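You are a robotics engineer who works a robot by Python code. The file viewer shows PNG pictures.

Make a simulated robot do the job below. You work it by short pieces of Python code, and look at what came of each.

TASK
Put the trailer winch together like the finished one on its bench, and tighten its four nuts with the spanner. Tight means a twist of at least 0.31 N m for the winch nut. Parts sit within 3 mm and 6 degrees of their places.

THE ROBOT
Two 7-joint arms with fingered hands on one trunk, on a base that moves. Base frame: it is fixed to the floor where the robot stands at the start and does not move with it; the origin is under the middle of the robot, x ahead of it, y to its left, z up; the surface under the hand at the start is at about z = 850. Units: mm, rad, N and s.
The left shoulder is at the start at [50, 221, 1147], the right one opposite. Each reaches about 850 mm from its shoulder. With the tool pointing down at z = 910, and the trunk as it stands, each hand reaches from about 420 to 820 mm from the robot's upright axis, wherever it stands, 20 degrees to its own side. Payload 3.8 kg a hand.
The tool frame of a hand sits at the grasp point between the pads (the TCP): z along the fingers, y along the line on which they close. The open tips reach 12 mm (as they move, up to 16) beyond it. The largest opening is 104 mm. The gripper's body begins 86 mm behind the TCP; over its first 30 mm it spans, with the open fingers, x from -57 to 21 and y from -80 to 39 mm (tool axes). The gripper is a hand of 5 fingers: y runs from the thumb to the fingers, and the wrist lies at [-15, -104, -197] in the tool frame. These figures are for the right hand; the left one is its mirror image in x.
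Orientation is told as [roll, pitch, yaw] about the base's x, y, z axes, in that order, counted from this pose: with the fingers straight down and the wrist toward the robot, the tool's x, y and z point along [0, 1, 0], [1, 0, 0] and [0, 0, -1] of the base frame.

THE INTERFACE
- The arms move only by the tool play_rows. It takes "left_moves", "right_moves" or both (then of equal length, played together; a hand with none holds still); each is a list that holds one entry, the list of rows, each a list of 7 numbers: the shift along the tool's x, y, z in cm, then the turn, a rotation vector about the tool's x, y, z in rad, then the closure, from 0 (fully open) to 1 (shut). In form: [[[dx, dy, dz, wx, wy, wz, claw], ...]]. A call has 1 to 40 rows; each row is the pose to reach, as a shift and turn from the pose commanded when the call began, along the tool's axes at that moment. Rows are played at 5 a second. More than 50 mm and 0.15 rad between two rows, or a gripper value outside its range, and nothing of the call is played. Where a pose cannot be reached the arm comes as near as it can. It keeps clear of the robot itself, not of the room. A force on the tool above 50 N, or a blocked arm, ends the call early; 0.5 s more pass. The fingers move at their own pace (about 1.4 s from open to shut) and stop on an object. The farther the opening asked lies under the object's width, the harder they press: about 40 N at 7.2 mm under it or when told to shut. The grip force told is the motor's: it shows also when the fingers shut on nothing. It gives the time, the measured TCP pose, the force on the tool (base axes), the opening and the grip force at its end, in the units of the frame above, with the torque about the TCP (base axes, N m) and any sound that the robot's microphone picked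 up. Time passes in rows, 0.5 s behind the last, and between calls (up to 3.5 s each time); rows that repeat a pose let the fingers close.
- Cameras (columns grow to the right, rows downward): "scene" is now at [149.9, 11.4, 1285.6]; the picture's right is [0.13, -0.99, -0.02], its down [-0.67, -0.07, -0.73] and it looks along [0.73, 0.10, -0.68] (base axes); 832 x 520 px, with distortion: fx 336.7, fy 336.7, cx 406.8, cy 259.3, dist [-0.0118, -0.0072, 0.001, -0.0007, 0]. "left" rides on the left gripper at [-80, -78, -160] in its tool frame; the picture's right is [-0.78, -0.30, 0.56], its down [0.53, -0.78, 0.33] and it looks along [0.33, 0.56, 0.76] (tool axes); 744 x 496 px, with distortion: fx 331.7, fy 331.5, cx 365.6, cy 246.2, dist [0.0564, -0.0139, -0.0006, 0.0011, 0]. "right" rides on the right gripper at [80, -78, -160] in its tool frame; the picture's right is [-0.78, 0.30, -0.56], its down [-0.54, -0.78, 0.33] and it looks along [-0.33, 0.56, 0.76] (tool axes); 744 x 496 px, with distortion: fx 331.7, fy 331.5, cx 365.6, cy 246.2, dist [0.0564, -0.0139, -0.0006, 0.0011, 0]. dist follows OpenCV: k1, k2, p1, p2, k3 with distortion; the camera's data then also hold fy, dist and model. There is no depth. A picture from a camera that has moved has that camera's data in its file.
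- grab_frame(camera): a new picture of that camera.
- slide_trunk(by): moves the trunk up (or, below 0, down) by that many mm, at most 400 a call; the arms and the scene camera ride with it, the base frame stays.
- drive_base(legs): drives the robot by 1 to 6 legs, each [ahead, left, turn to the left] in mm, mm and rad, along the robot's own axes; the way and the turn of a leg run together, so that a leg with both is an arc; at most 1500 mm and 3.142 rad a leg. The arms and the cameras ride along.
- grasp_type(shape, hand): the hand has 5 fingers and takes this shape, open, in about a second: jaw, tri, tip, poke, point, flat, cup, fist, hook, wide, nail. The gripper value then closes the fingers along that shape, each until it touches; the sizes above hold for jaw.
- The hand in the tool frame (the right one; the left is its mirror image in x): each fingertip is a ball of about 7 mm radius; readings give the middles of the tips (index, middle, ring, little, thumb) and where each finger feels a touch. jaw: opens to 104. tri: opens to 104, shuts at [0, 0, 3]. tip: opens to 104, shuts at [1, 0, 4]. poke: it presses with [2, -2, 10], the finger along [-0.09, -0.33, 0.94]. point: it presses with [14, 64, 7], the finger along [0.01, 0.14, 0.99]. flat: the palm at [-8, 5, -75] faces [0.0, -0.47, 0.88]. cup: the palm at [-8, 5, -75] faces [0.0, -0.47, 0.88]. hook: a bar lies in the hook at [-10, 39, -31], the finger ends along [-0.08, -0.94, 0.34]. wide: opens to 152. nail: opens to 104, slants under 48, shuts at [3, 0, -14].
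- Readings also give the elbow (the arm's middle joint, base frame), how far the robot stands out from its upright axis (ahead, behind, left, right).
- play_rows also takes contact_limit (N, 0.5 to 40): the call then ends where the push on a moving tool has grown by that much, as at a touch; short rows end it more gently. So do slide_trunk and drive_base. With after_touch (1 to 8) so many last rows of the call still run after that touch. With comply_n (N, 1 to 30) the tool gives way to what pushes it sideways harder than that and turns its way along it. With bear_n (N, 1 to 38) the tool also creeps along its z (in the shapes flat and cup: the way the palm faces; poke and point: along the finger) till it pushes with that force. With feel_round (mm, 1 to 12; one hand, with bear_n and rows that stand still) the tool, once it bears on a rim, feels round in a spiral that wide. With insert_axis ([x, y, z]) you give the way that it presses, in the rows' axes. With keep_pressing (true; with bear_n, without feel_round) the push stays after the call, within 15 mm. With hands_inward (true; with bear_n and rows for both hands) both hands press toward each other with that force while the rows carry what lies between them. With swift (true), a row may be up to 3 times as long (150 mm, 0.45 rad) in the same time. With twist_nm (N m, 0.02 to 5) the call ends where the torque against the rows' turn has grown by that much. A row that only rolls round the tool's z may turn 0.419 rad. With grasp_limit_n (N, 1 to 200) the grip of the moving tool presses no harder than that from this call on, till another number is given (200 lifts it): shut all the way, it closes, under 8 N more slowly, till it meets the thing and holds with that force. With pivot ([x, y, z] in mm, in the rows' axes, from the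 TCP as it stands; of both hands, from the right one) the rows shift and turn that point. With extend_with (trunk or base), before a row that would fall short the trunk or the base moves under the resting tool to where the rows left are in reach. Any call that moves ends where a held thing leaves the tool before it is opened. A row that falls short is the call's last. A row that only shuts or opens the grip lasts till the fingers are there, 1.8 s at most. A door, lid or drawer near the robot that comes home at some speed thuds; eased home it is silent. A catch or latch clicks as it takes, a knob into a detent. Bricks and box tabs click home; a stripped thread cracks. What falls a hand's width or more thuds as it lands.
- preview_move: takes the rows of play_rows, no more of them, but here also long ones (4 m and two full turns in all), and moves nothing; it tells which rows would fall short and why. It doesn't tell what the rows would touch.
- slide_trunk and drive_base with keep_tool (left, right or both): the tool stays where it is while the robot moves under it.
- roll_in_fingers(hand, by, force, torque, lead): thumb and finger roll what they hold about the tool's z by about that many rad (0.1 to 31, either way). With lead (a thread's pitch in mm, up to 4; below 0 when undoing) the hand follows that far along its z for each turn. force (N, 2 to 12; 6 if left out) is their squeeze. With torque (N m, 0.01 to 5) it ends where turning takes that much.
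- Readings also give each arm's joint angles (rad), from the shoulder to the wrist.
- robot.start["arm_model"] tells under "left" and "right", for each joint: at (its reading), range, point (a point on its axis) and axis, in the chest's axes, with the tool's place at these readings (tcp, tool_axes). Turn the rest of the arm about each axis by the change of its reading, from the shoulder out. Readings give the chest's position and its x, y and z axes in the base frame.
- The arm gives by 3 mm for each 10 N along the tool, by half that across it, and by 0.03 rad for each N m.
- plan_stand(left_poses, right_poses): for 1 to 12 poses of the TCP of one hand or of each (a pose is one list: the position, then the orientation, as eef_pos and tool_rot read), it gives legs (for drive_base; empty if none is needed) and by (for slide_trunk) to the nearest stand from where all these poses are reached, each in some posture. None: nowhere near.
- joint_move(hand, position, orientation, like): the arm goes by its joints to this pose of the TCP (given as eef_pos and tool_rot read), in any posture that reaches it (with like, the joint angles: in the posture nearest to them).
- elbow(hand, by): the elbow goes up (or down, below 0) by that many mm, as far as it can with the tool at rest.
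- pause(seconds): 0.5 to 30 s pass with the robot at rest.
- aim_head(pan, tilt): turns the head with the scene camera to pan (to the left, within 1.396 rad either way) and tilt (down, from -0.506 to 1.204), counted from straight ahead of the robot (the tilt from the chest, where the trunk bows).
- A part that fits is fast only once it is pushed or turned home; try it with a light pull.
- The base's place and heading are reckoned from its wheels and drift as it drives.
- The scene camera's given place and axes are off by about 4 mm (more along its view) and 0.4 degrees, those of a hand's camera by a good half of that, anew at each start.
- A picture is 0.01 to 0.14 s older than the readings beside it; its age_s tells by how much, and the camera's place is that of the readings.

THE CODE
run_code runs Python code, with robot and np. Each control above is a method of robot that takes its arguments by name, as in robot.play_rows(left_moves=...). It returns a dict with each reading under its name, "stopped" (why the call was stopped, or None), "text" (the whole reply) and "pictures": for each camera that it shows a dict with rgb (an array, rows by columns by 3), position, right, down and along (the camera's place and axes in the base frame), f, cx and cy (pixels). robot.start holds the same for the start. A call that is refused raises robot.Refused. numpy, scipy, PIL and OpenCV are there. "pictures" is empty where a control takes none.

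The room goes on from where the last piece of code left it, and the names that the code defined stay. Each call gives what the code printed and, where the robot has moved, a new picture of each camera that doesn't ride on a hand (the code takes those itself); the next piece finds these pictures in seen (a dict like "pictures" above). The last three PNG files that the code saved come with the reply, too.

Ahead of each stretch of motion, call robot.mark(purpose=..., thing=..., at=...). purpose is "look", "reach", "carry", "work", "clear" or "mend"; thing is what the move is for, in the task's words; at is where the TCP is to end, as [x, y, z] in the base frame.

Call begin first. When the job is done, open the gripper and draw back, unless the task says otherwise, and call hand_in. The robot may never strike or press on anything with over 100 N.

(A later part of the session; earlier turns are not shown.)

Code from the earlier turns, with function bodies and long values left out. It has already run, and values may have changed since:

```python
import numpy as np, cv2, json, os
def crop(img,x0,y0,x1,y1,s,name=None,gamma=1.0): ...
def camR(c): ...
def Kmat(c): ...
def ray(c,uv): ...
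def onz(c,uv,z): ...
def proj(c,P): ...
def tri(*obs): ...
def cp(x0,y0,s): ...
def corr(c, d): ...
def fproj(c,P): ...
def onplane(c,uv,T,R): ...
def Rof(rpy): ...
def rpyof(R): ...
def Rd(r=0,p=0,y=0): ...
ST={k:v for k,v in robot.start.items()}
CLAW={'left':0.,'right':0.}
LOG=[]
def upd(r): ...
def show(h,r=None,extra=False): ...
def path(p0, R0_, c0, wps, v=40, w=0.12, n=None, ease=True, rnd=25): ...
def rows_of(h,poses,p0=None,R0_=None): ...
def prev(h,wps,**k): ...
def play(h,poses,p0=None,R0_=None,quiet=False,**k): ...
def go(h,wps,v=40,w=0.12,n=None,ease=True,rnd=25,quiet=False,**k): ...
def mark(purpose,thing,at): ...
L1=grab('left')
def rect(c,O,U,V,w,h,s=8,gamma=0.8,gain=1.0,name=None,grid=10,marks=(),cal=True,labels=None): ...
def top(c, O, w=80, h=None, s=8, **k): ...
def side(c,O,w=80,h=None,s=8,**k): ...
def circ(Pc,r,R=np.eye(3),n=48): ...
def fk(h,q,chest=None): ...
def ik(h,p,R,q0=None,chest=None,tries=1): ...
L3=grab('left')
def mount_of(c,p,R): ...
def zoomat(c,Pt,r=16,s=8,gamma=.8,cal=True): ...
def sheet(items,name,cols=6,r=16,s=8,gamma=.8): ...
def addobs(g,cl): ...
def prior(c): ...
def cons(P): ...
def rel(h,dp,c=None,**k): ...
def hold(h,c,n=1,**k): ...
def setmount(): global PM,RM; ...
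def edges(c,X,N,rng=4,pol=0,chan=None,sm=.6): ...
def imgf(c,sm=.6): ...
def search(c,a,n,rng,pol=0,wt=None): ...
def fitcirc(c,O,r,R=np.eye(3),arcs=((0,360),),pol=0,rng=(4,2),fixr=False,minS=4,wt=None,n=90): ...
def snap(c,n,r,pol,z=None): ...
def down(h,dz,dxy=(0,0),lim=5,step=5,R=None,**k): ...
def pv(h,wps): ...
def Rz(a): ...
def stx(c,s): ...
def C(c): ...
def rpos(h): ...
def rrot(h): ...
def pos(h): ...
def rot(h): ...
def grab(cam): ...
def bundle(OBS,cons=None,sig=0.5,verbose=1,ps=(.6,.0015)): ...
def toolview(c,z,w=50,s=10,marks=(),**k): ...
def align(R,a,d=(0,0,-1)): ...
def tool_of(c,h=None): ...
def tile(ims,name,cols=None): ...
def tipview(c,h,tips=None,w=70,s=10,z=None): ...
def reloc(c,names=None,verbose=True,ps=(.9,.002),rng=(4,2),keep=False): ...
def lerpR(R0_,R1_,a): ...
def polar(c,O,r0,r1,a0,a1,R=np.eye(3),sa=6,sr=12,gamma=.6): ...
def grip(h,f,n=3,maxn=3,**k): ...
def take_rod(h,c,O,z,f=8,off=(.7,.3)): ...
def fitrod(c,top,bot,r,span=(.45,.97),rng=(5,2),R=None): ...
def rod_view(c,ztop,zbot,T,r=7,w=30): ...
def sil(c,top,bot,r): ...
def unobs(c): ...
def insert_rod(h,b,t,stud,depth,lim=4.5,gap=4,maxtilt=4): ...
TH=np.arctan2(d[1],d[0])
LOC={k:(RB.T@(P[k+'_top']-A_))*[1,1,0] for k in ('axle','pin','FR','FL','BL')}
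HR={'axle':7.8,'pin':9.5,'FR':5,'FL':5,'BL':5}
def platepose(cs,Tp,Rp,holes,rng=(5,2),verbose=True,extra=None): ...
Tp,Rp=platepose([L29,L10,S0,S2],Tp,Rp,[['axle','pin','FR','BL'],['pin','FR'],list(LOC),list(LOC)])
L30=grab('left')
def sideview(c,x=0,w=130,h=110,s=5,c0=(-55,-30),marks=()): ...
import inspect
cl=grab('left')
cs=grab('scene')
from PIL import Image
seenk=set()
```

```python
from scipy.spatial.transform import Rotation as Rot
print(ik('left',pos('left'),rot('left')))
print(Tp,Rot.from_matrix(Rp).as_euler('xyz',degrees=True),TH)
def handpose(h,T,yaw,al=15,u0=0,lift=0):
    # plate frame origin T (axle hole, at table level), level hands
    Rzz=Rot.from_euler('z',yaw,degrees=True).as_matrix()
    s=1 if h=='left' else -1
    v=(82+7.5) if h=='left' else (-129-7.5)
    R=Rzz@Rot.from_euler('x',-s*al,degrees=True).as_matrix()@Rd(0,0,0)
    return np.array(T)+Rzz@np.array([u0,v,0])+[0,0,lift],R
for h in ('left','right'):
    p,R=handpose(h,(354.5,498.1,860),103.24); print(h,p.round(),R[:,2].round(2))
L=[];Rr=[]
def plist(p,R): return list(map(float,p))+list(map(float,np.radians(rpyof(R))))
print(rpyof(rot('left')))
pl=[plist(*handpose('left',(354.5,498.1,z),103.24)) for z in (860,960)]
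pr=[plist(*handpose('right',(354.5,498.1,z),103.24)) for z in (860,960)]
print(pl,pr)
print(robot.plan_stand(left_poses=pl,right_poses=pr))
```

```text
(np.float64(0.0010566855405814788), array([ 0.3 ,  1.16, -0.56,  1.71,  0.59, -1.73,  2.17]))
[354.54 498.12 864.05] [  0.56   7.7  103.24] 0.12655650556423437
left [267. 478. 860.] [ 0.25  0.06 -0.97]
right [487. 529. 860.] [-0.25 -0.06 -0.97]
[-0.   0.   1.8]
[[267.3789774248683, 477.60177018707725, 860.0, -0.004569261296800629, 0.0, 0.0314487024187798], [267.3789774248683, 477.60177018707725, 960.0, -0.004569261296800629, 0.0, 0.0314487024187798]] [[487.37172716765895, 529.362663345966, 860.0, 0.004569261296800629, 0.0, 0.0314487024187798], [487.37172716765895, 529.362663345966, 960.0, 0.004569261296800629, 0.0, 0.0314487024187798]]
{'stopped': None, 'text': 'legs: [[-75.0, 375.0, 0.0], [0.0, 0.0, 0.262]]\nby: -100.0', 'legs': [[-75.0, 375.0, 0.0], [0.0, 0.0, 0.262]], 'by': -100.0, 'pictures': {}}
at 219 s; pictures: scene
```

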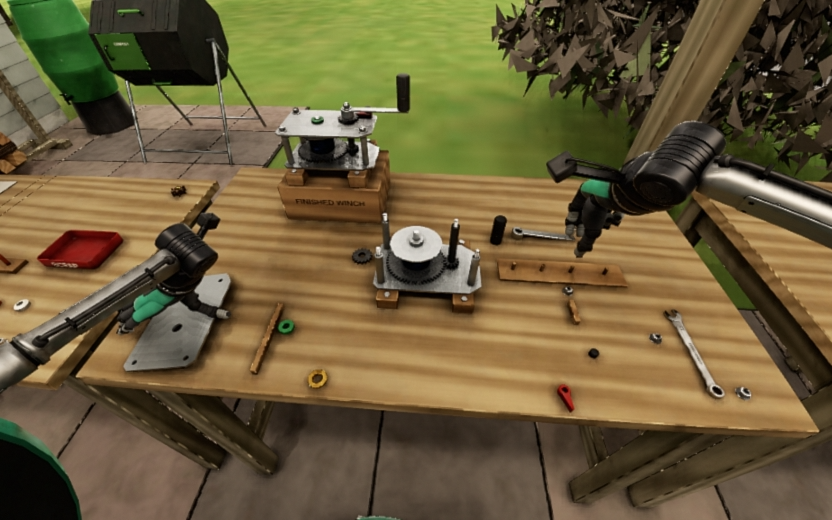

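```python
def plist(p,R): return list(map(float,p))+list(map(float,rpyof(R)))
pl=[plist(*handpose('left',(354.5,498.1,z),103.24)) for z in (860,960)]
pr=[plist(*handpose('right',(354.5,498.1,z),103.24)) for z in (860,960)]
print(np.round(pl,2),np.round(pr,2))
print(robot.plan_stand(left_poses=pl,right_poses=pr)['text'])
import time
AM=robot.start['arm_model']
def tob(p,R,b):
    Rb=Rot.from_euler('z',b[2],degrees=True).as_matrix()
    return Rb.T@(np.array(p)-[b[0],b[1],0]),Rb.T@R
def marg(h,q):
    rg=np.array(AM[h]['range']); return np.min(np.minimum(q-rg[:,0],rg[:,1]-q))
qL=np.array(ST['left_joint angles']);qR=np.array(ST['right_joint angles'])
t=time.time()
for b in [(-50,250,0),(-50,350,0),(-50,400,0),(-50,200,30),(-50,300,30),(-50,200,45),(-20,150,45),(-50,100,45),(0,100,60),(0,200,60)]:
    s=str(b)
    for z in (860,1030):
        for h,q0 in (('left',qL),('right',qR)):
            p,R=tob(*handpose(h,(354.5,498.1,z),103.24),b)
            e,q=ik(h,p,R,q0)
            s+=f' | {h[0]}{z} e{e:.1f} m{marg(h,q):.2f} q6 {q[5]:.2f} q7 {q[6]:.2f}'
    print(s)
print(time.time()-t)
```

```text
[[267.38 477.6  860.    -0.26   0.     1.8 ]
 [267.38 477.6  960.    -0.26   0.     1.8 ]] [[487.37 529.36 860.     0.26   0.     1.8 ]
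 [487.37 529.36 960.     0.26   0.     1.8 ]]
legs: [[75.0, 75.0, 0.0], [0.0, 0.0, 1.047]]
by: -200.0
(-50, 250, 0) | l860 e32.8 m0.00 q6 -2.01 q7 3.00 | r860 e110.5 m0.00 q6 -1.04 q7 -1.20 | l1030 e61.2 m0.00 q6 -2.01 q7 3.00 | r1030 e88.2 m0.00 q6 -1.24 q7 -1.04
(-50, 350, 0) | l860 e74.6 m0.00 q6 -2.01 q7 3.00 | r860 e68.8 m0.04 q6 -1.21 q7 -1.34 | l1030 e110.2 m0.00 q6 -2.01 q7 3.00 | r1030 e45.1 m0.02 q6 -1.45 q7 -1.18
(-50, 400, 0) | l860 e90.1 m0.00 q6 -2.01 q7 3.00 | r860 e52.1 m0.11 q6 -1.27 q7 -1.40 | l1030 e11.4 m0.00 q6 -1.06 q7 3.00 | r1030 e27.9 m0.09 q6 -1.52 q7 -1.23
(-50, 200, 30) | l860 e0.0 m0.08 q6 -1.93 q7 2.79 | r860 e47.6 m0.16 q6 -1.09 q7 -1.18 | l1030 e0.0 m0.04 q6 -1.83 q7 2.96 | r1030 e22.6 m0.16 q6 -1.35 q7 -1.00
(-50, 300, 30) | l860 e0.2 m0.00 q6 -2.01 q7 3.00 | r860 e1.4 m0.16 q6 -1.25 q7 -1.28 | l1030 e24.0 m0.00 q6 -2.01 q7 3.00 | r1030 e0.0 m0.58 q6 -1.43 q7 -0.79
(-50, 200, 45) | l860 e0.0 m0.22 q6 -1.79 q7 2.72 | r860 e3.1 m0.16 q6 -1.16 q7 -1.19 | l1030 e0.0 m0.21 q6 -1.79 q7 2.79 | r1030 e0.0 m0.66 q6 -1.35 q7 -0.71
(-20, 150, 45) | l860 e0.0 m0.22 q6 -1.78 q7 2.61 | r860 e12.4 m0.16 q6 -1.09 q7 -1.12 | l1030 e0.0 m0.24 q6 -1.77 q7 2.72 | r1030 e0.0 m0.63 q6 -1.32 q7 -0.69
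(-50, 100, 45) | l860 e0.0 m0.22 q6 -1.78 q7 2.16 | r860 e56.6 m0.16 q6 -1.00 q7 -1.09 | l1030 e0.0 m0.25 q6 -1.76 q7 2.52 | r1030 e31.6 m0.16 q6 -1.27 q7 -0.91
(0, 100, 60) | l860 e0.0 m0.29 q6 -1.72 q7 2.03 | r860 e0.0 m0.62 q6 -1.01 q7 -0.83 | l1030 e0.0 m0.25 q6 -1.76 q7 2.40 | r1030 e0.0 m0.79 q6 -1.22 q7 -0.48
(0, 200, 60) | l860 e0.0 m0.23 q6 -1.77 q7 2.61 | r860 e0.0 m0.92 q6 -0.87 q7 -0.70 | l1030 e0.0 m0.25 q6 -1.76 q7 2.71 | r1030 e0.0 m0.87 q6 -1.13 q7 -0.41
8.853107452392578
at 219 s; pictures: scene
```

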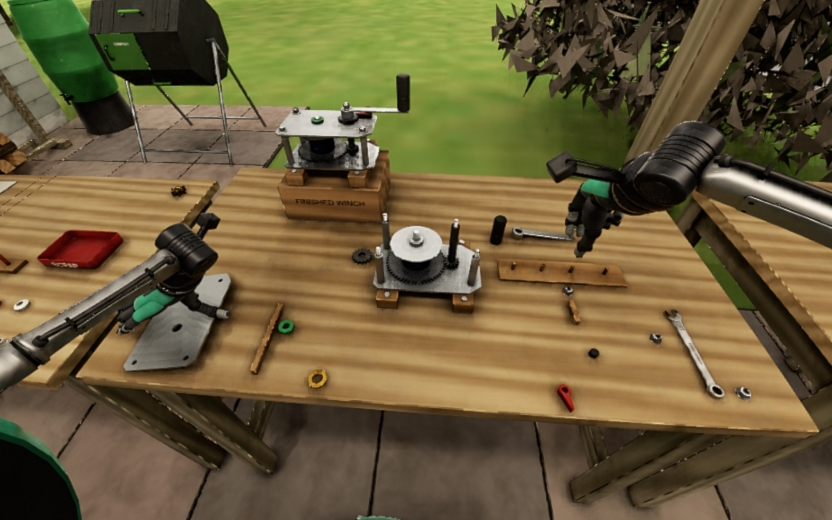

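```python
p0=pos('left').copy(); R0=rot('left').copy()
mark('reach','top plate',p0+[0,0,2.4])
rows=[[0,0,0.4,0,0,0,0],[0,0,0.75,0,0,0,0],[0,0,0.2,0,0,0,0.06],[0,0,-0.24,0,0,0,0.11],[0,0,-0.24,0,0,0,0.15],[0,0,-0.24,0,0,0,0.15],[0,0,-0.24,0,0,0,0.15]]
r=robot.play_rows(left_moves=[rows],grasp_limit_n=35); upd(r); CLAW['left']=0.15
print(r['text'])
cl=grab('left'); cs=grab('scene')
Image.fromarray(cl['rgb']).resize((1488,992),Image.LANCZOS).save('a.png')
crop(cs['rgb'],100,250,260,390,8,'b.png')
```

```text
time: 222.9
left_eef_pos: [376.7, 502.9, 855.0]
left_tool_rot: [0.003, -0.006, 1.804]
left_wrist_force: [1.3, -2.9, 2.6]
left_mean force: [0.74, -2.14, 1.47]
left_wrist_torque: [0.23, 0.07, 0.0]
left_gripper_width: 128.7
left_gripper_force: 9.7
left_shape: wide
left_fingertips: [[-6.7, 68.8, -3.2], [10.8, 72.7, -3.9], [27.5, 68.8, -4.9], [43.5, 65.1, -24.2], [-0.2, -69.4, -5.4]]
left_touch: [[-6.4, 68.4, 1.0], [10.2, 69.8, 1.8], [27.0, 67.3, 0.7], -, [1.2, -60.4, -14.9]]
left_joint angles: [0.141, 1.014, -0.297, 1.721, 0.421, -1.813, 2.039]
left_elbow: [66.3, 465.0, 1091.4]
right_eef_pos: [558.1, -170.4, 1018.3]
right_tool_rot: [0.001, -0.006, -0.004]
right_wrist_force: [0.0, 0.4, 0.8]
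right_mean force: [0.33, -0.12, -0.08]
right_wrist_torque: [0.0, -0.05, -0.02]
right_gripper_width: 32.9
right_gripper_force: 0.0
right_shape: tri
right_fingertips: [[9.0, 23.6, 3.4], [-8.6, 24.3, 4.0], [-24.9, -6.6, -55.0], [-36.2, -8.5, -61.2], [-0.4, -24.8, 2.9]]
right_joint angles: [1.457, 0.885, -1.477, 1.808, 0.916, -1.19, 1.031]
right_elbow: [230.7, -426.3, 1219.9]
left joints allow a turn about the tool's z of: [3.142, -1.047]
trunk travel left (down, up): [-324.0, 132.0]
robot x, y, heading: [0.5, 0.0, 0.002]
stands out: [618.0, 317.0, 586.0, 498.0]
chest position: [-15.7, 0.5, 1252.8]
chest axes: [[0.9989, 0.0006, -0.0475], [-0.0005, 1.0, 0.0006], [0.0475, -0.0006, 0.9989]]
head pan, tilt: [0.199, 0.75]
at 223 s; pictures: scene, a.png, b.png
```

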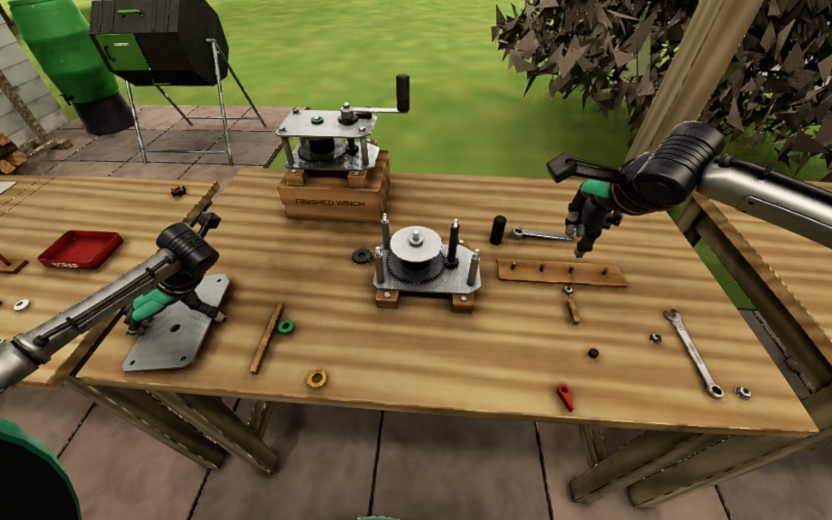

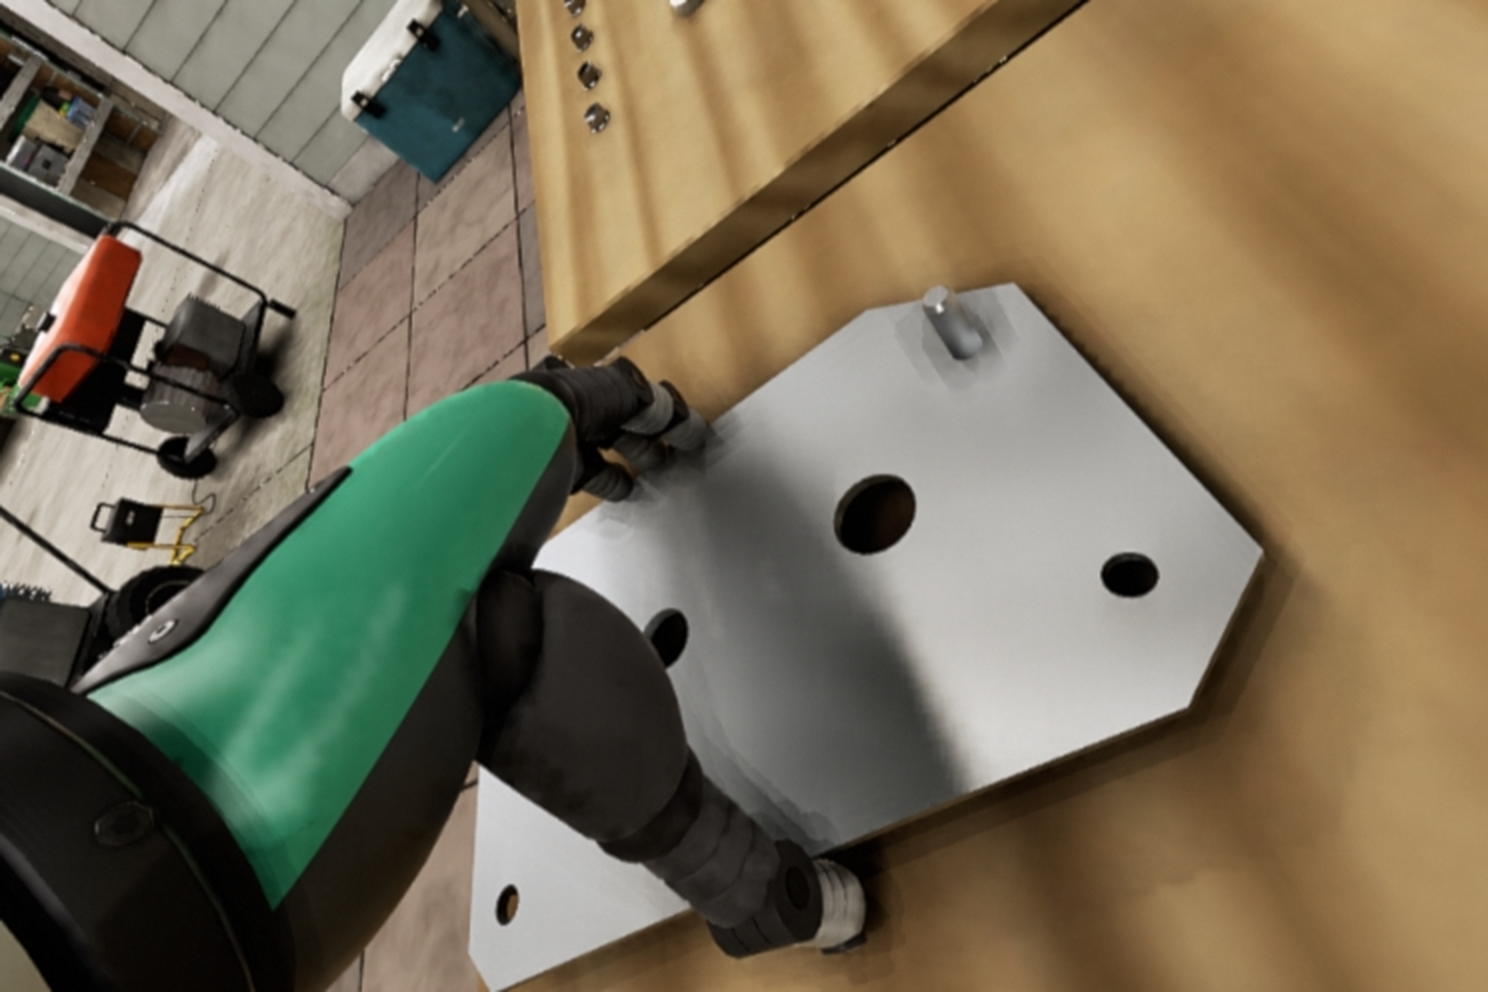

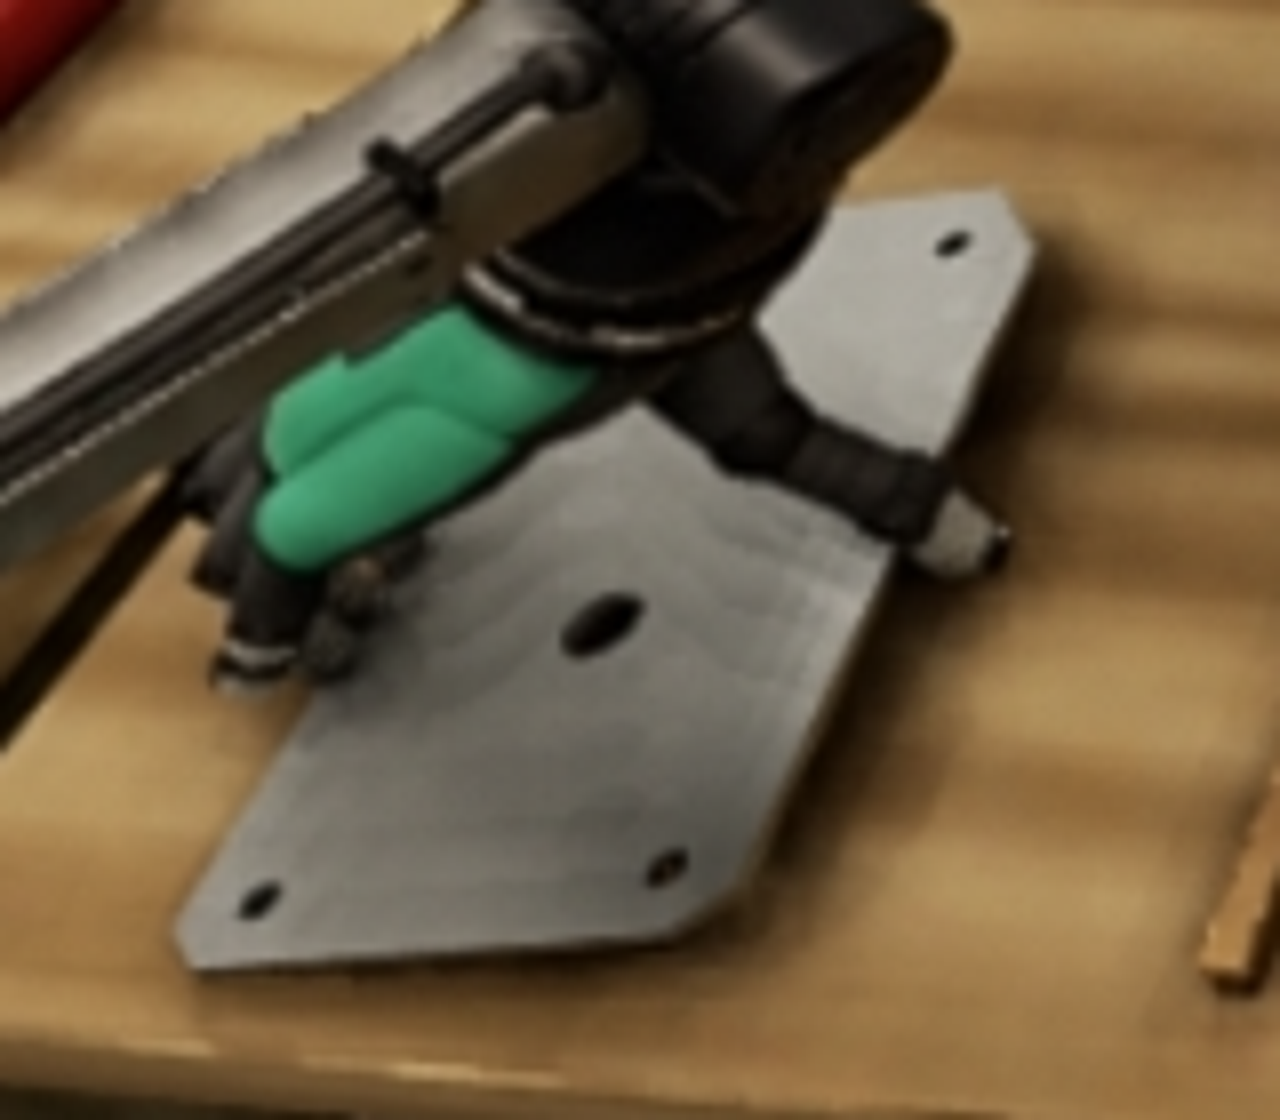

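```python
mark('reach','top plate',pos('left')+rot('left')@np.array([0,5.5,3.0]))
rows=[[0,0.3,0.1,0,0,0,0.06],[0,0.7,0.55,0,0,0,0.04],[0,0.7,0.85,0,0,0,0.04],[0,0.6,0.62,0,0,0,0.095],[0,0.55,0.38,0,0,0,0.14],[0,0.55,0.32,0,0,0,0.19],[0,0.55,0.32,0,0,0,0.19],[0,0.55,0.32,0,0,0,0.19]]
r=robot.play_rows(left_moves=[rows],grasp_limit_n=35); upd(r); CLAW['left']=0.19
print('\n'.join(l for l in r['text'].split('\n') if l.startswith('left') or l.startswith('stop') or 'sound' in l))
cl=grab('left'); cs=grab('scene')
Image.fromarray(cl['rgb']).resize((1488,992),Image.LANCZOS).save('a.png')
crop(cs['rgb'],100,250,260,390,8,'b.png')
```

```text
left_eef_pos: [374.6, 510.2, 853.0]
left_tool_rot: [0.0, -0.013, 1.807]
left_wrist_force: [1.4, -0.2, 6.3]
left_mean force: [0.1, -1.17, 4.3]
left_wrist_torque: [0.44, 0.12, -0.06]
left_gripper_width: 129.5
left_gripper_force: 6.8
left_shape: wide
left_fingertips: [[-5.8, 70.2, -3.9], [10.8, 72.7, -3.9], [26.6, 69.0, -5.0], [43.0, 63.6, -24.5], [-0.1, -71.0, -5.8]]
left_touch: [[-5.8, 68.8, 1.0], [11.0, 72.3, 0.8], [28.4, 68.0, 0.0], -, [-0.3, -61.0, -16.8]]
left_joint angles: [0.133, 1.019, -0.29, 1.709, 0.417, -1.798, 2.032]
left_elbow: [63.5, 463.8, 1093.6]
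left joints allow a turn about the tool's z of: [0.698, -1.222]
at 225 s; pictures: scene, a.png, b.png
```

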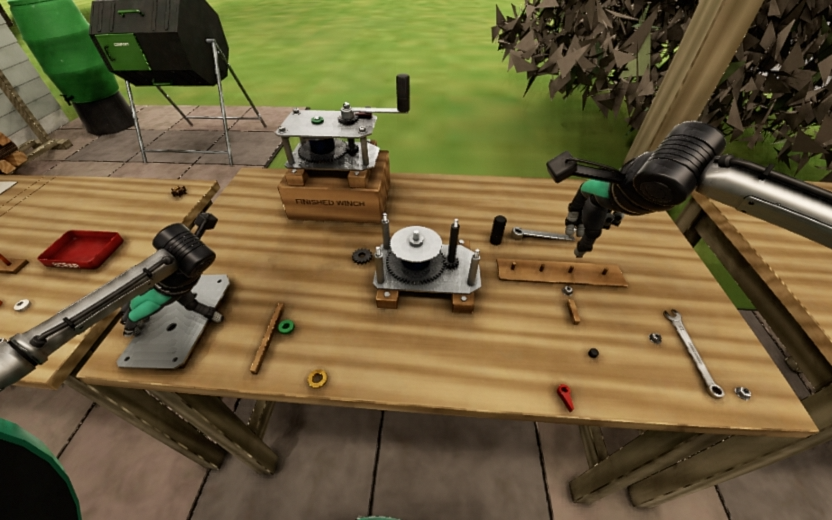

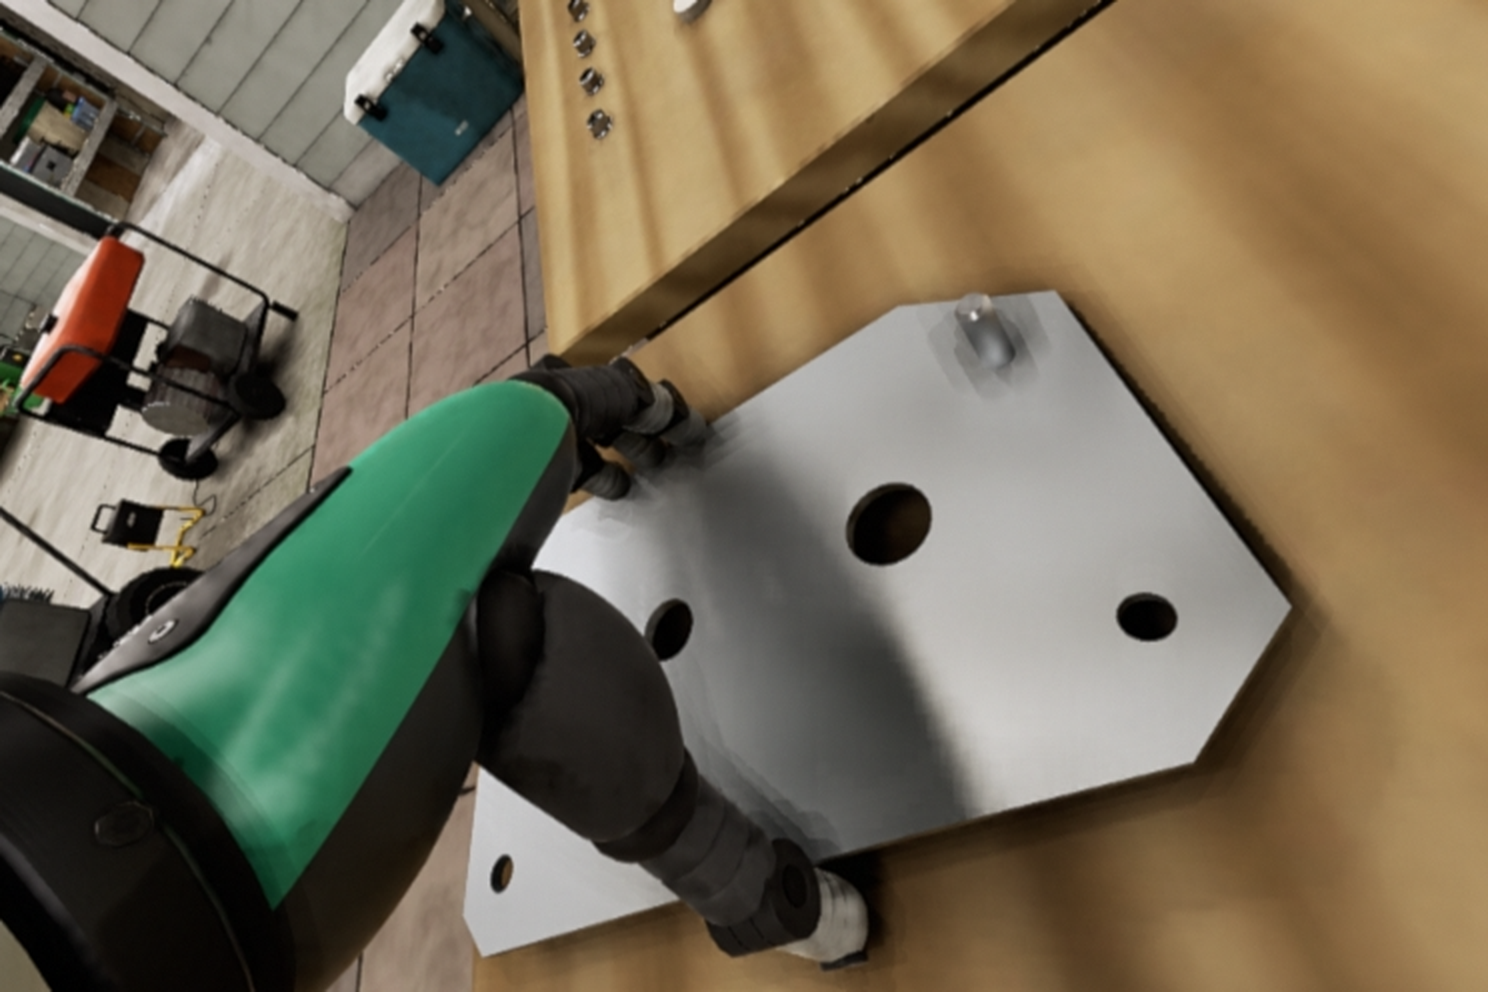

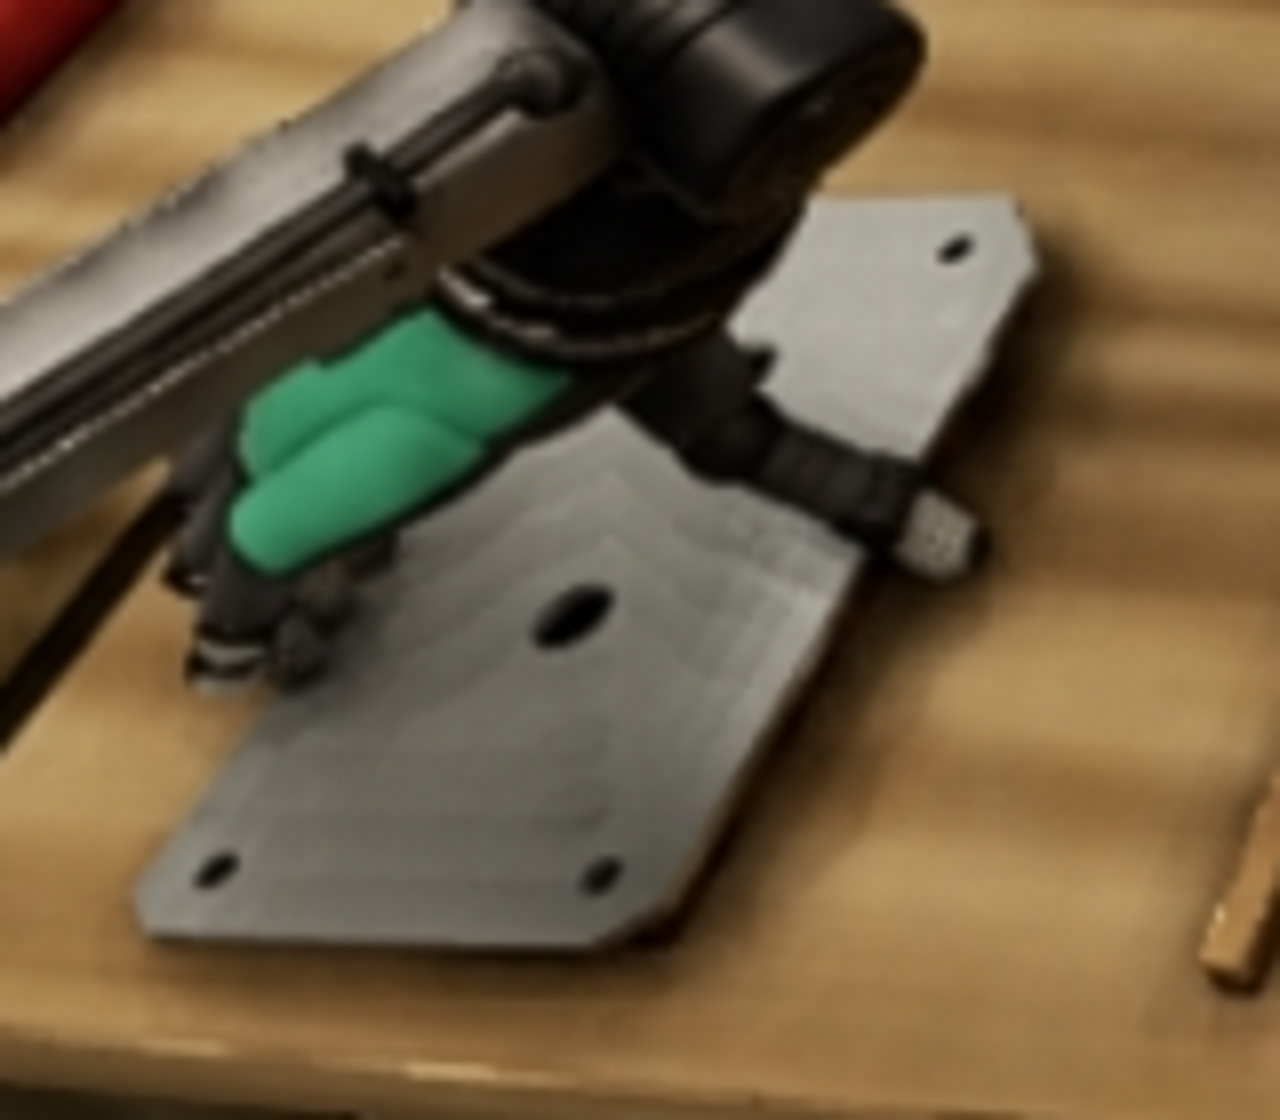

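```python
print(LOC,HR)
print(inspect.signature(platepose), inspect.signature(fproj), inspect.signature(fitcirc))
from scipy.optimize import least_squares
def pnp(c,pts,pix,T0,R0_):
    def f(x):
        R=Rot.from_rotvec(x[3:]).as_matrix()@R0_; T=T0+x[:3]
        return np.concatenate([np.array(fproj(c,T+R@np.array(p))).ravel()[:2]-np.array(q) for p,q in zip(pts,pix)])
    s=least_squares(f,np.zeros(6),x_scale=[1,1,1,.01,.01,.01])
    return T0+s.x[:3],Rot.from_rotvec(s.x[3:]).as_matrix()@R0_,s.fun
pts=[(0,-70.9,0),(-42,-110.1,0),(0,0,0),(-48.2,65.2,0)]
pix=[(889,523),(1146,616),(669,629),(502,873)]
pix=[((a+.5)/2-.5,(b+.5)/2-.5) for a,b in pix]
T1,R1,res=pnp(cl,pts,pix,Tp,Rp)
print(T1,Rot.from_matrix(R1).as_euler('xyz',degrees=True),res.round(2))
```

```text
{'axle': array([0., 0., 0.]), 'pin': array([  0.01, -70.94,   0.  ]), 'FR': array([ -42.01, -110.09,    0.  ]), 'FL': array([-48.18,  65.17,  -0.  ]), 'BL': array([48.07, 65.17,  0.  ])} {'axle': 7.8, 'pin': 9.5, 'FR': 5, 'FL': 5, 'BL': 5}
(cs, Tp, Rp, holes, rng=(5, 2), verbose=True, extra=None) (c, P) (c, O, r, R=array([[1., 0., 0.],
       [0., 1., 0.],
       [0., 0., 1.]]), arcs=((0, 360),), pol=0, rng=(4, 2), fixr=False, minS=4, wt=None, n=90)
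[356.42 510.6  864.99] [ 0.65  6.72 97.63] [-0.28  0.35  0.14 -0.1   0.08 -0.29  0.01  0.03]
at 225 s; pictures: none, as the robot has not moved
```

```python
HR.update(axle=9,pin=11,FR=4.4,FL=4.4,BL=4.4)
out=platepose([cl,cs],T1,R1,[['pin','FR','FL','axle'],['axle','FL','BL','FR']]) if False else None
try:
    out=platepose([cl],T1,R1,['pin','FR','FL','axle'])
except Exception as e:
    print('err',e)
    out=platepose([cl],T1,R1,[['pin','FR','FL','axle']])
print(out)
```

```text
[356.42 510.6  864.99] [ 0.65  6.72 97.63] []
(array([356.42, 510.6 , 864.99]), array([[-0.13, -0.99, -0.  ],
       [ 0.98, -0.13,  0.12],
       [-0.12,  0.01,  0.99]]))
at 225 s; pictures: none, as the robot has not moved
```

```python
from scipy.ndimage import map_coordinates, gaussian_filter
def gray(c): return c['rgb'].astype(float).mean(2)
def PX(c,Pts):
    Pts=np.atleast_2d(Pts); return np.array(fproj(c,Pts)).reshape(len(Pts),-1)[:,:2]
print(PX(cl,np.array([T1,T1+[10,0,0]])), fproj(cl,T1))
def rimpts(c,O,r,R,pol=1,rng=2.0,n=48,arcs=((0,360),),minS=6):
    # edge points on a circle (pol=+1: brighter outside); returns pixel pts, angles
    g=gaussian_filter(gray(c),0.5); out=[]
    for a in np.linspace(0,360,n,endpoint=False):
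        if not any(((a-a0)%360)<=(a1-a0) for a0,a1 in arcs): continue
        d=R@np.array([np.cos(np.radians(a)),np.sin(np.radians(a)),0])
        s=np.linspace(-rng,rng,33); px=PX(c,O+np.outer(r+s,d))
        if px.min()<1 or px[:,0].max()>g.shape[1]-2 or px[:,1].max()>g.shape[0]-2: continue
        v=map_coordinates(g,[px[:,1],px[:,0]],order=3,prefilter=False); dv=np.gradient(v)*pol
        if (v[-1]-v[0])*pol<minS: continue
        w=np.clip(dv-0.5*dv.max(),0,None); s0=(w*s).sum()/w.sum()
        out.append(O+(r+s0)*d)
    return PX(c,np.array(out)) if out else np.zeros((0,2))
def onplane(c,px,O,nrm):
    o=[]
    for p in px:
        a=ray(c,p[0],p[1]) if True else None
        o.append(a)
    return o
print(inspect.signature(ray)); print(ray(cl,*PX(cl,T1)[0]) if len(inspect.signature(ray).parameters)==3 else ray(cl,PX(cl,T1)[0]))
print(C(cl) if not isinstance(C(cl),dict) else C(cl).keys())
```

```text
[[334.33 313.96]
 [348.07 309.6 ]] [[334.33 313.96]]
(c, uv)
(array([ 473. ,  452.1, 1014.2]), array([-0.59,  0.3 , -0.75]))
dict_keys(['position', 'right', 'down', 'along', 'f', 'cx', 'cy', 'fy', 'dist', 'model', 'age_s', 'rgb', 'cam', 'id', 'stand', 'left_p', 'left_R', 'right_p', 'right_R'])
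at 225 s; pictures: none, as the robot has not moved
```

```python
def rays(c,px):
    o=None;D=[]
    for p in px:
        o,d=ray(c,p); D.append(d)
    return o,np.array(D)
def fitplate(obs,T,R,iters=3,verbose=True,fixtilt=False):
    # obs: list of (cam, {hole:(arcs,pol)})
    for it in range(iters):
        E=[]
        for c,hs in obs:
            for k,(arcs,pol) in hs.items():
                px=rimpts(c,T+R@LOC[k],HR[k],R,pol=pol,arcs=arcs,rng=2.0 if c['cam']!='scene' else 3.0)
                if len(px)>3: E.append((k,*rays(c,px),1.0 if c['cam']!='scene' else 0.3))
        def f(x):
            Rn=Rot.from_rotvec(x[3:6]).as_matrix()@R; Tn=T+x[:3]; res=[]
            for k,o,D,w in E:
                t=((Tn-o)@Rn[:,2])/(D@Rn[:,2]); Q=(o+D*t[:,None]-Tn)@Rn-LOC[k]
                res.append(w*(np.hypot(Q[:,0],Q[:,1])-HR[k]-x[6]))
            res.append([x[6]*1.0]); 
            if fixtilt: res.append(x[3:5]*1e4)
            return np.concatenate(res)
        s=least_squares(f,np.zeros(7),x_scale=[1,1,1,.01,.01,.01,1],loss='soft_l1',f_scale=0.3)
        T=T+s.x[:3]; R=Rot.from_rotvec(s.x[3:6]).as_matrix()@R
    if verbose: print('plate',T.round(2),Rot.from_matrix(R).as_euler('xyz',degrees=True).round(2),'rms',np.sqrt(np.mean(s.fun**2)).round(2),[(e[0],len(e[2])) for e in E],'dr',s.x[6].round(2))
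    return T,R
A=((0,360),)
T1,R1=fitplate([(cl,{'pin':(A,1),'FR':(A,1),'FL':(A,1),'axle':(((180,360),),1)})],T1,R1)
T2,R2=fitplate([(cl,{'pin':(A,1),'FR':(A,1),'FL':(A,1),'axle':(((180,360),),1)}),(cs,{'axle':(A,1),'FL':(A,1),'BL':(A,1),'FR':(A,1)})],T1,R1)
for T,R in ((T1,R1),(T2,R2)):
    for u,v in ((66.5,75),(66.5,-109),(-66.5,75),(-66.5,-109),(0,-22)):
        q=T+R@np.array([u,v,-4]); print((u,v),q.round(1),'tool',(rot('left').T@(q-pos('left'))).round(1))
Tp,Rp=T1,R1
```

```text
plate [356.56 510.28 865.92] [-0.36  7.1  97.28] rms 0.07 [('pin', 48), ('FR', 48), ('FL', 48), ('axle', 25)] dr 0.1
plate [356.42 510.39 865.79] [-0.06  6.82 97.39] rms 0.24 [('pin', 48), ('FR', 48), ('FL', 48), ('axle', 25), ('axle', 33)] dr 0.11
(66.5, 75) [273.9 565.7 853.3] tool [85.6 78.2  0.8]
(66.5, -109) [456.4 589.2 854.4] tool [-97.4  58.4  -0.7]
(-66.5, 75) [290.6 434.8 869.7] tool [ 99.9 -52.8 -17.4]
(-66.5, -109) [473.1 458.2 870.9] tool [-83.1 -72.6 -18.8]
(0, -22) [378.5 512.6 862.1] tool [-3.7  2.3 -9.1]
(66.5, 75) [273.6 565.7 853.8] tool [85.8 78.3  0.2]
(66.5, -109) [456.1 589.4 854. ] tool [-97.1  58.8  -0.3]
(-66.5, 75) [290.6 434.8 869.6] tool [ 99.9 -52.8 -17.3]
(-66.5, -109) [473.1 458.5 869.8] tool [-83.1 -72.3 -17.8]
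(0, -22) [378.3 512.7 861.8] tool [-3.6  2.5 -8.8]
at 225 s; pictures: none, as the robot has not moved
```

```python
import cv2
def overlay(c,s=4,box=None,pts=(),lines=(),name='a.png',gamma=0.75):
    im=(255*(c['rgb']/255.0)**gamma).astype(np.uint8)
    x0,y0,x1,y1=box or (0,0,im.shape[1],im.shape[0])
    im=np.array(Image.fromarray(im[y0:y1,x0:x1]).resize(((x1-x0)*s,(y1-y0)*s),Image.BICUBIC))
    def q(Pp):
        px=PX(c,np.array(Pp)); return ((px-[x0,y0]+.5)*s-.5)
    for Pp,col in pts:
        for p in q(Pp): cv2.circle(im,(int(round(p[0])),int(round(p[1]))),3,col,-1)
    for Pp,col in lines:
        cv2.polylines(im,[np.round(q(Pp)).astype(np.int32)],False,col,1,cv2.LINE_AA)
    if name: Image.fromarray(im).save(name)
    return im
def ball(c,Pc,r):
    o=np.array(C(c)['position']); d=Pc-o; d/=np.linalg.norm(d); a=np.cross(d,[0,0,1]); a/=np.linalg.norm(a); b=np.cross(d,a)
    t=np.linspace(0,2*np.pi,40); return Pc+r*(np.outer(np.cos(t),a)+np.outer(np.sin(t),b))
def seg(*Ps,n=12): return np.vstack([np.linspace(a,b,n) for a,b in zip(Ps[:-1],Ps[1:])])
OUT=np.array([(66.5,74,0),(66.5,-109,0),(46.5,-129,0),(-46.5,-129,0),(-66.5,-109,0),(-66.5,74,0),(-58.5,82,0),(58.5,82,0),(66.5,74,0)])
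tips=pos('left')+np.array(ST['left_fingertips'])@rot('left').T
tch=pos('left')+np.array([[-5.8, 68.8, 1.0], [11.0, 72.3, 0.8], [28.4, 68.0, 0.0],[-0.3, -61.0, -16.8]])@rot('left').T
L=[(seg(*(Tp+OUT@Rp.T)),(255,0,0))]+[(ball(cl,t,7),(0,255,0)) for t in tips[[0,1,2,4]]]
i1=overlay(cl,8,(270,170,390,280),[(tch,(0,0,255))],L,None)
i2=overlay(cl,8,(340,386,460,496),[(tch,(0,0,255))],L,None)
Image.fromarray(np.hstack([i1,i2])).save('a.png')
L=[(seg(*(Tp+OUT@Rp.T)),(255,0,0))]+[(ball(cs,t,7),(0,255,0)) for t in tips[[0,1,2,4]]]
overlay(cs,10,(105,260,245,380),[(tch,(0,0,255))],L,'b.png')
for r in LOG:
    for h in ('left','right'):
        if h+'_touch' in r: print(h,r[h+'_shape'],r[h+'_gripper_force'],r[h+'_touch'],np.array(r[h+'_fingertips'])[[0,1,4]].tolist()) if r[h+'_shape']!='wide' and np.random.rand()<0.25 else None
```

```text
left tri 29.9 [[-8.2, 16.4, 3.8], [6.3, 16.4, 4.9], None, None, [-0.4, -14.1, 2.6]] [[-8.8, 20.3, 4.5], [7.9, 19.1, 4.4], [-1.0, -19.4, 3.4]]
left tri 30.6 [[-7.2, 14.5, 4.4], [6.8, 15.2, 4.4], None, None, [0.2, -15.6, 3.0]] [[-8.9, 18.2, 3.9], [8.7, 17.6, 3.9], [0.3, -19.8, 3.3]]
right tri 19.7 [None, [-9.2, 15.9, 5.2], None, None, [3.9, 3.9, 0.9]] [[8.0, 5.4, 3.2], [-10.9, 18.2, 6.2], [4.8, 0.9, -0.3]]
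left tri 0.1 [[-6.0, 7.9, 4.7], None, None, None, [-3.1, -17.6, 12.3]] [[-9.0, 13.7, 4.6], [9.0, 13.7, 4.5], [-0.1, -15.6, 3.8]]
left nail 4.3 [[-5.0, 8.1, -8.2], None, None, None, [-4.7, -10.0, -9.2]] [[-3.4, 11.3, -13.2], [8.9, -3.6, -56.8], [-2.9, -15.1, -15.0]]
right tri 8.3 [[4.9, 7.1, 4.6], [-5.2, 7.0, 4.4], None, None, [1.2, -7.0, 1.6]] [[9.7, 10.7, 3.8], [-8.5, 11.1, 4.1], [0.5, -13.3, 1.0]]
right tri 7.8 [[4.6, 6.8, 3.1], [-5.9, 6.7, 3.8], None, None, [1.4, -6.8, 2.2]] [[9.1, 10.2, 3.1], [-8.5, 11.1, 4.1], [-0.1, -12.7, 0.8]]
right tri 14.8 [[7.8, 27.7, 3.3], [-7.7, 29.5, 4.1], None, None, [0.2, -27.9, 2.9]] [[9.0, 31.8, 3.9], [-7.8, 32.4, 2.2], [0.4, -32.5, 3.1]]
right tri 11.1 [[5.9, 7.0, 3.5], [-4.7, 8.3, 4.9], None, None, [0.1, -4.7, 2.9]] [[8.2, 10.7, 4.2], [-8.0, 10.1, 3.7], [0.0, -10.0, 3.6]]
right tri 10.9 [[6.2, 7.4, 3.5], [-4.5, 6.9, 5.2], None, None, [-0.1, -5.2, 3.9]] [[8.7, 9.9, 4.0], [-8.0, 10.1, 3.7], [-0.5, -10.8, 2.4]]
right tri 11.3 [[6.7, 5.7, 3.9], [-5.3, 7.6, 3.6], None, None, [0.2, -5.1, 2.8]] [[8.6, 9.4, 3.7], [-8.8, 9.5, 4.4], [0.2, -11.2, 2.9]]
right tri 11.2 [[5.0, 6.8, 4.1], [-4.5, 6.6, 4.6], None, None, [1.1, -5.2, 2.8]] [[8.6, 9.4, 3.7], [-8.8, 9.5, 4.4], [0.2, -11.2, 2.9]]
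right tri 11.0 [[4.6, 7.0, 3.8], [-5.2, 6.9, 3.4], None, None, [-0.1, -6.8, 3.1]] [[8.6, 9.4, 3.7], [-8.8, 9.5, 4.4], [0.2, -11.2, 2.9]]
right tri 11.2 [[4.6, 7.3, 3.6], [-4.7, 7.0, 4.3], None, None, [0.5, -5.5, 3.0]] [[8.6, 9.4, 3.7], [-8.8, 9.5, 4.4], [0.2, -11.2, 2.9]]
left tri 15.8 [[-7.7, 12.9, 4.1], [6.5, 10.8, 4.5], None, None, [-0.7, -12.7, 2.6]] [[-7.9, 18.4, 4.1], [9.0, 14.2, 3.0], [0.6, -18.2, 2.8]]
left tri 0.0 [None, None, None, None, [-1.9, -13.1, 1.6]] [[-8.5, 22.4, 3.2], [9.1, 22.2, 1.6], [-1.2, -19.1, 0.6]]
at 225 s; pictures: a.png, b.png
```

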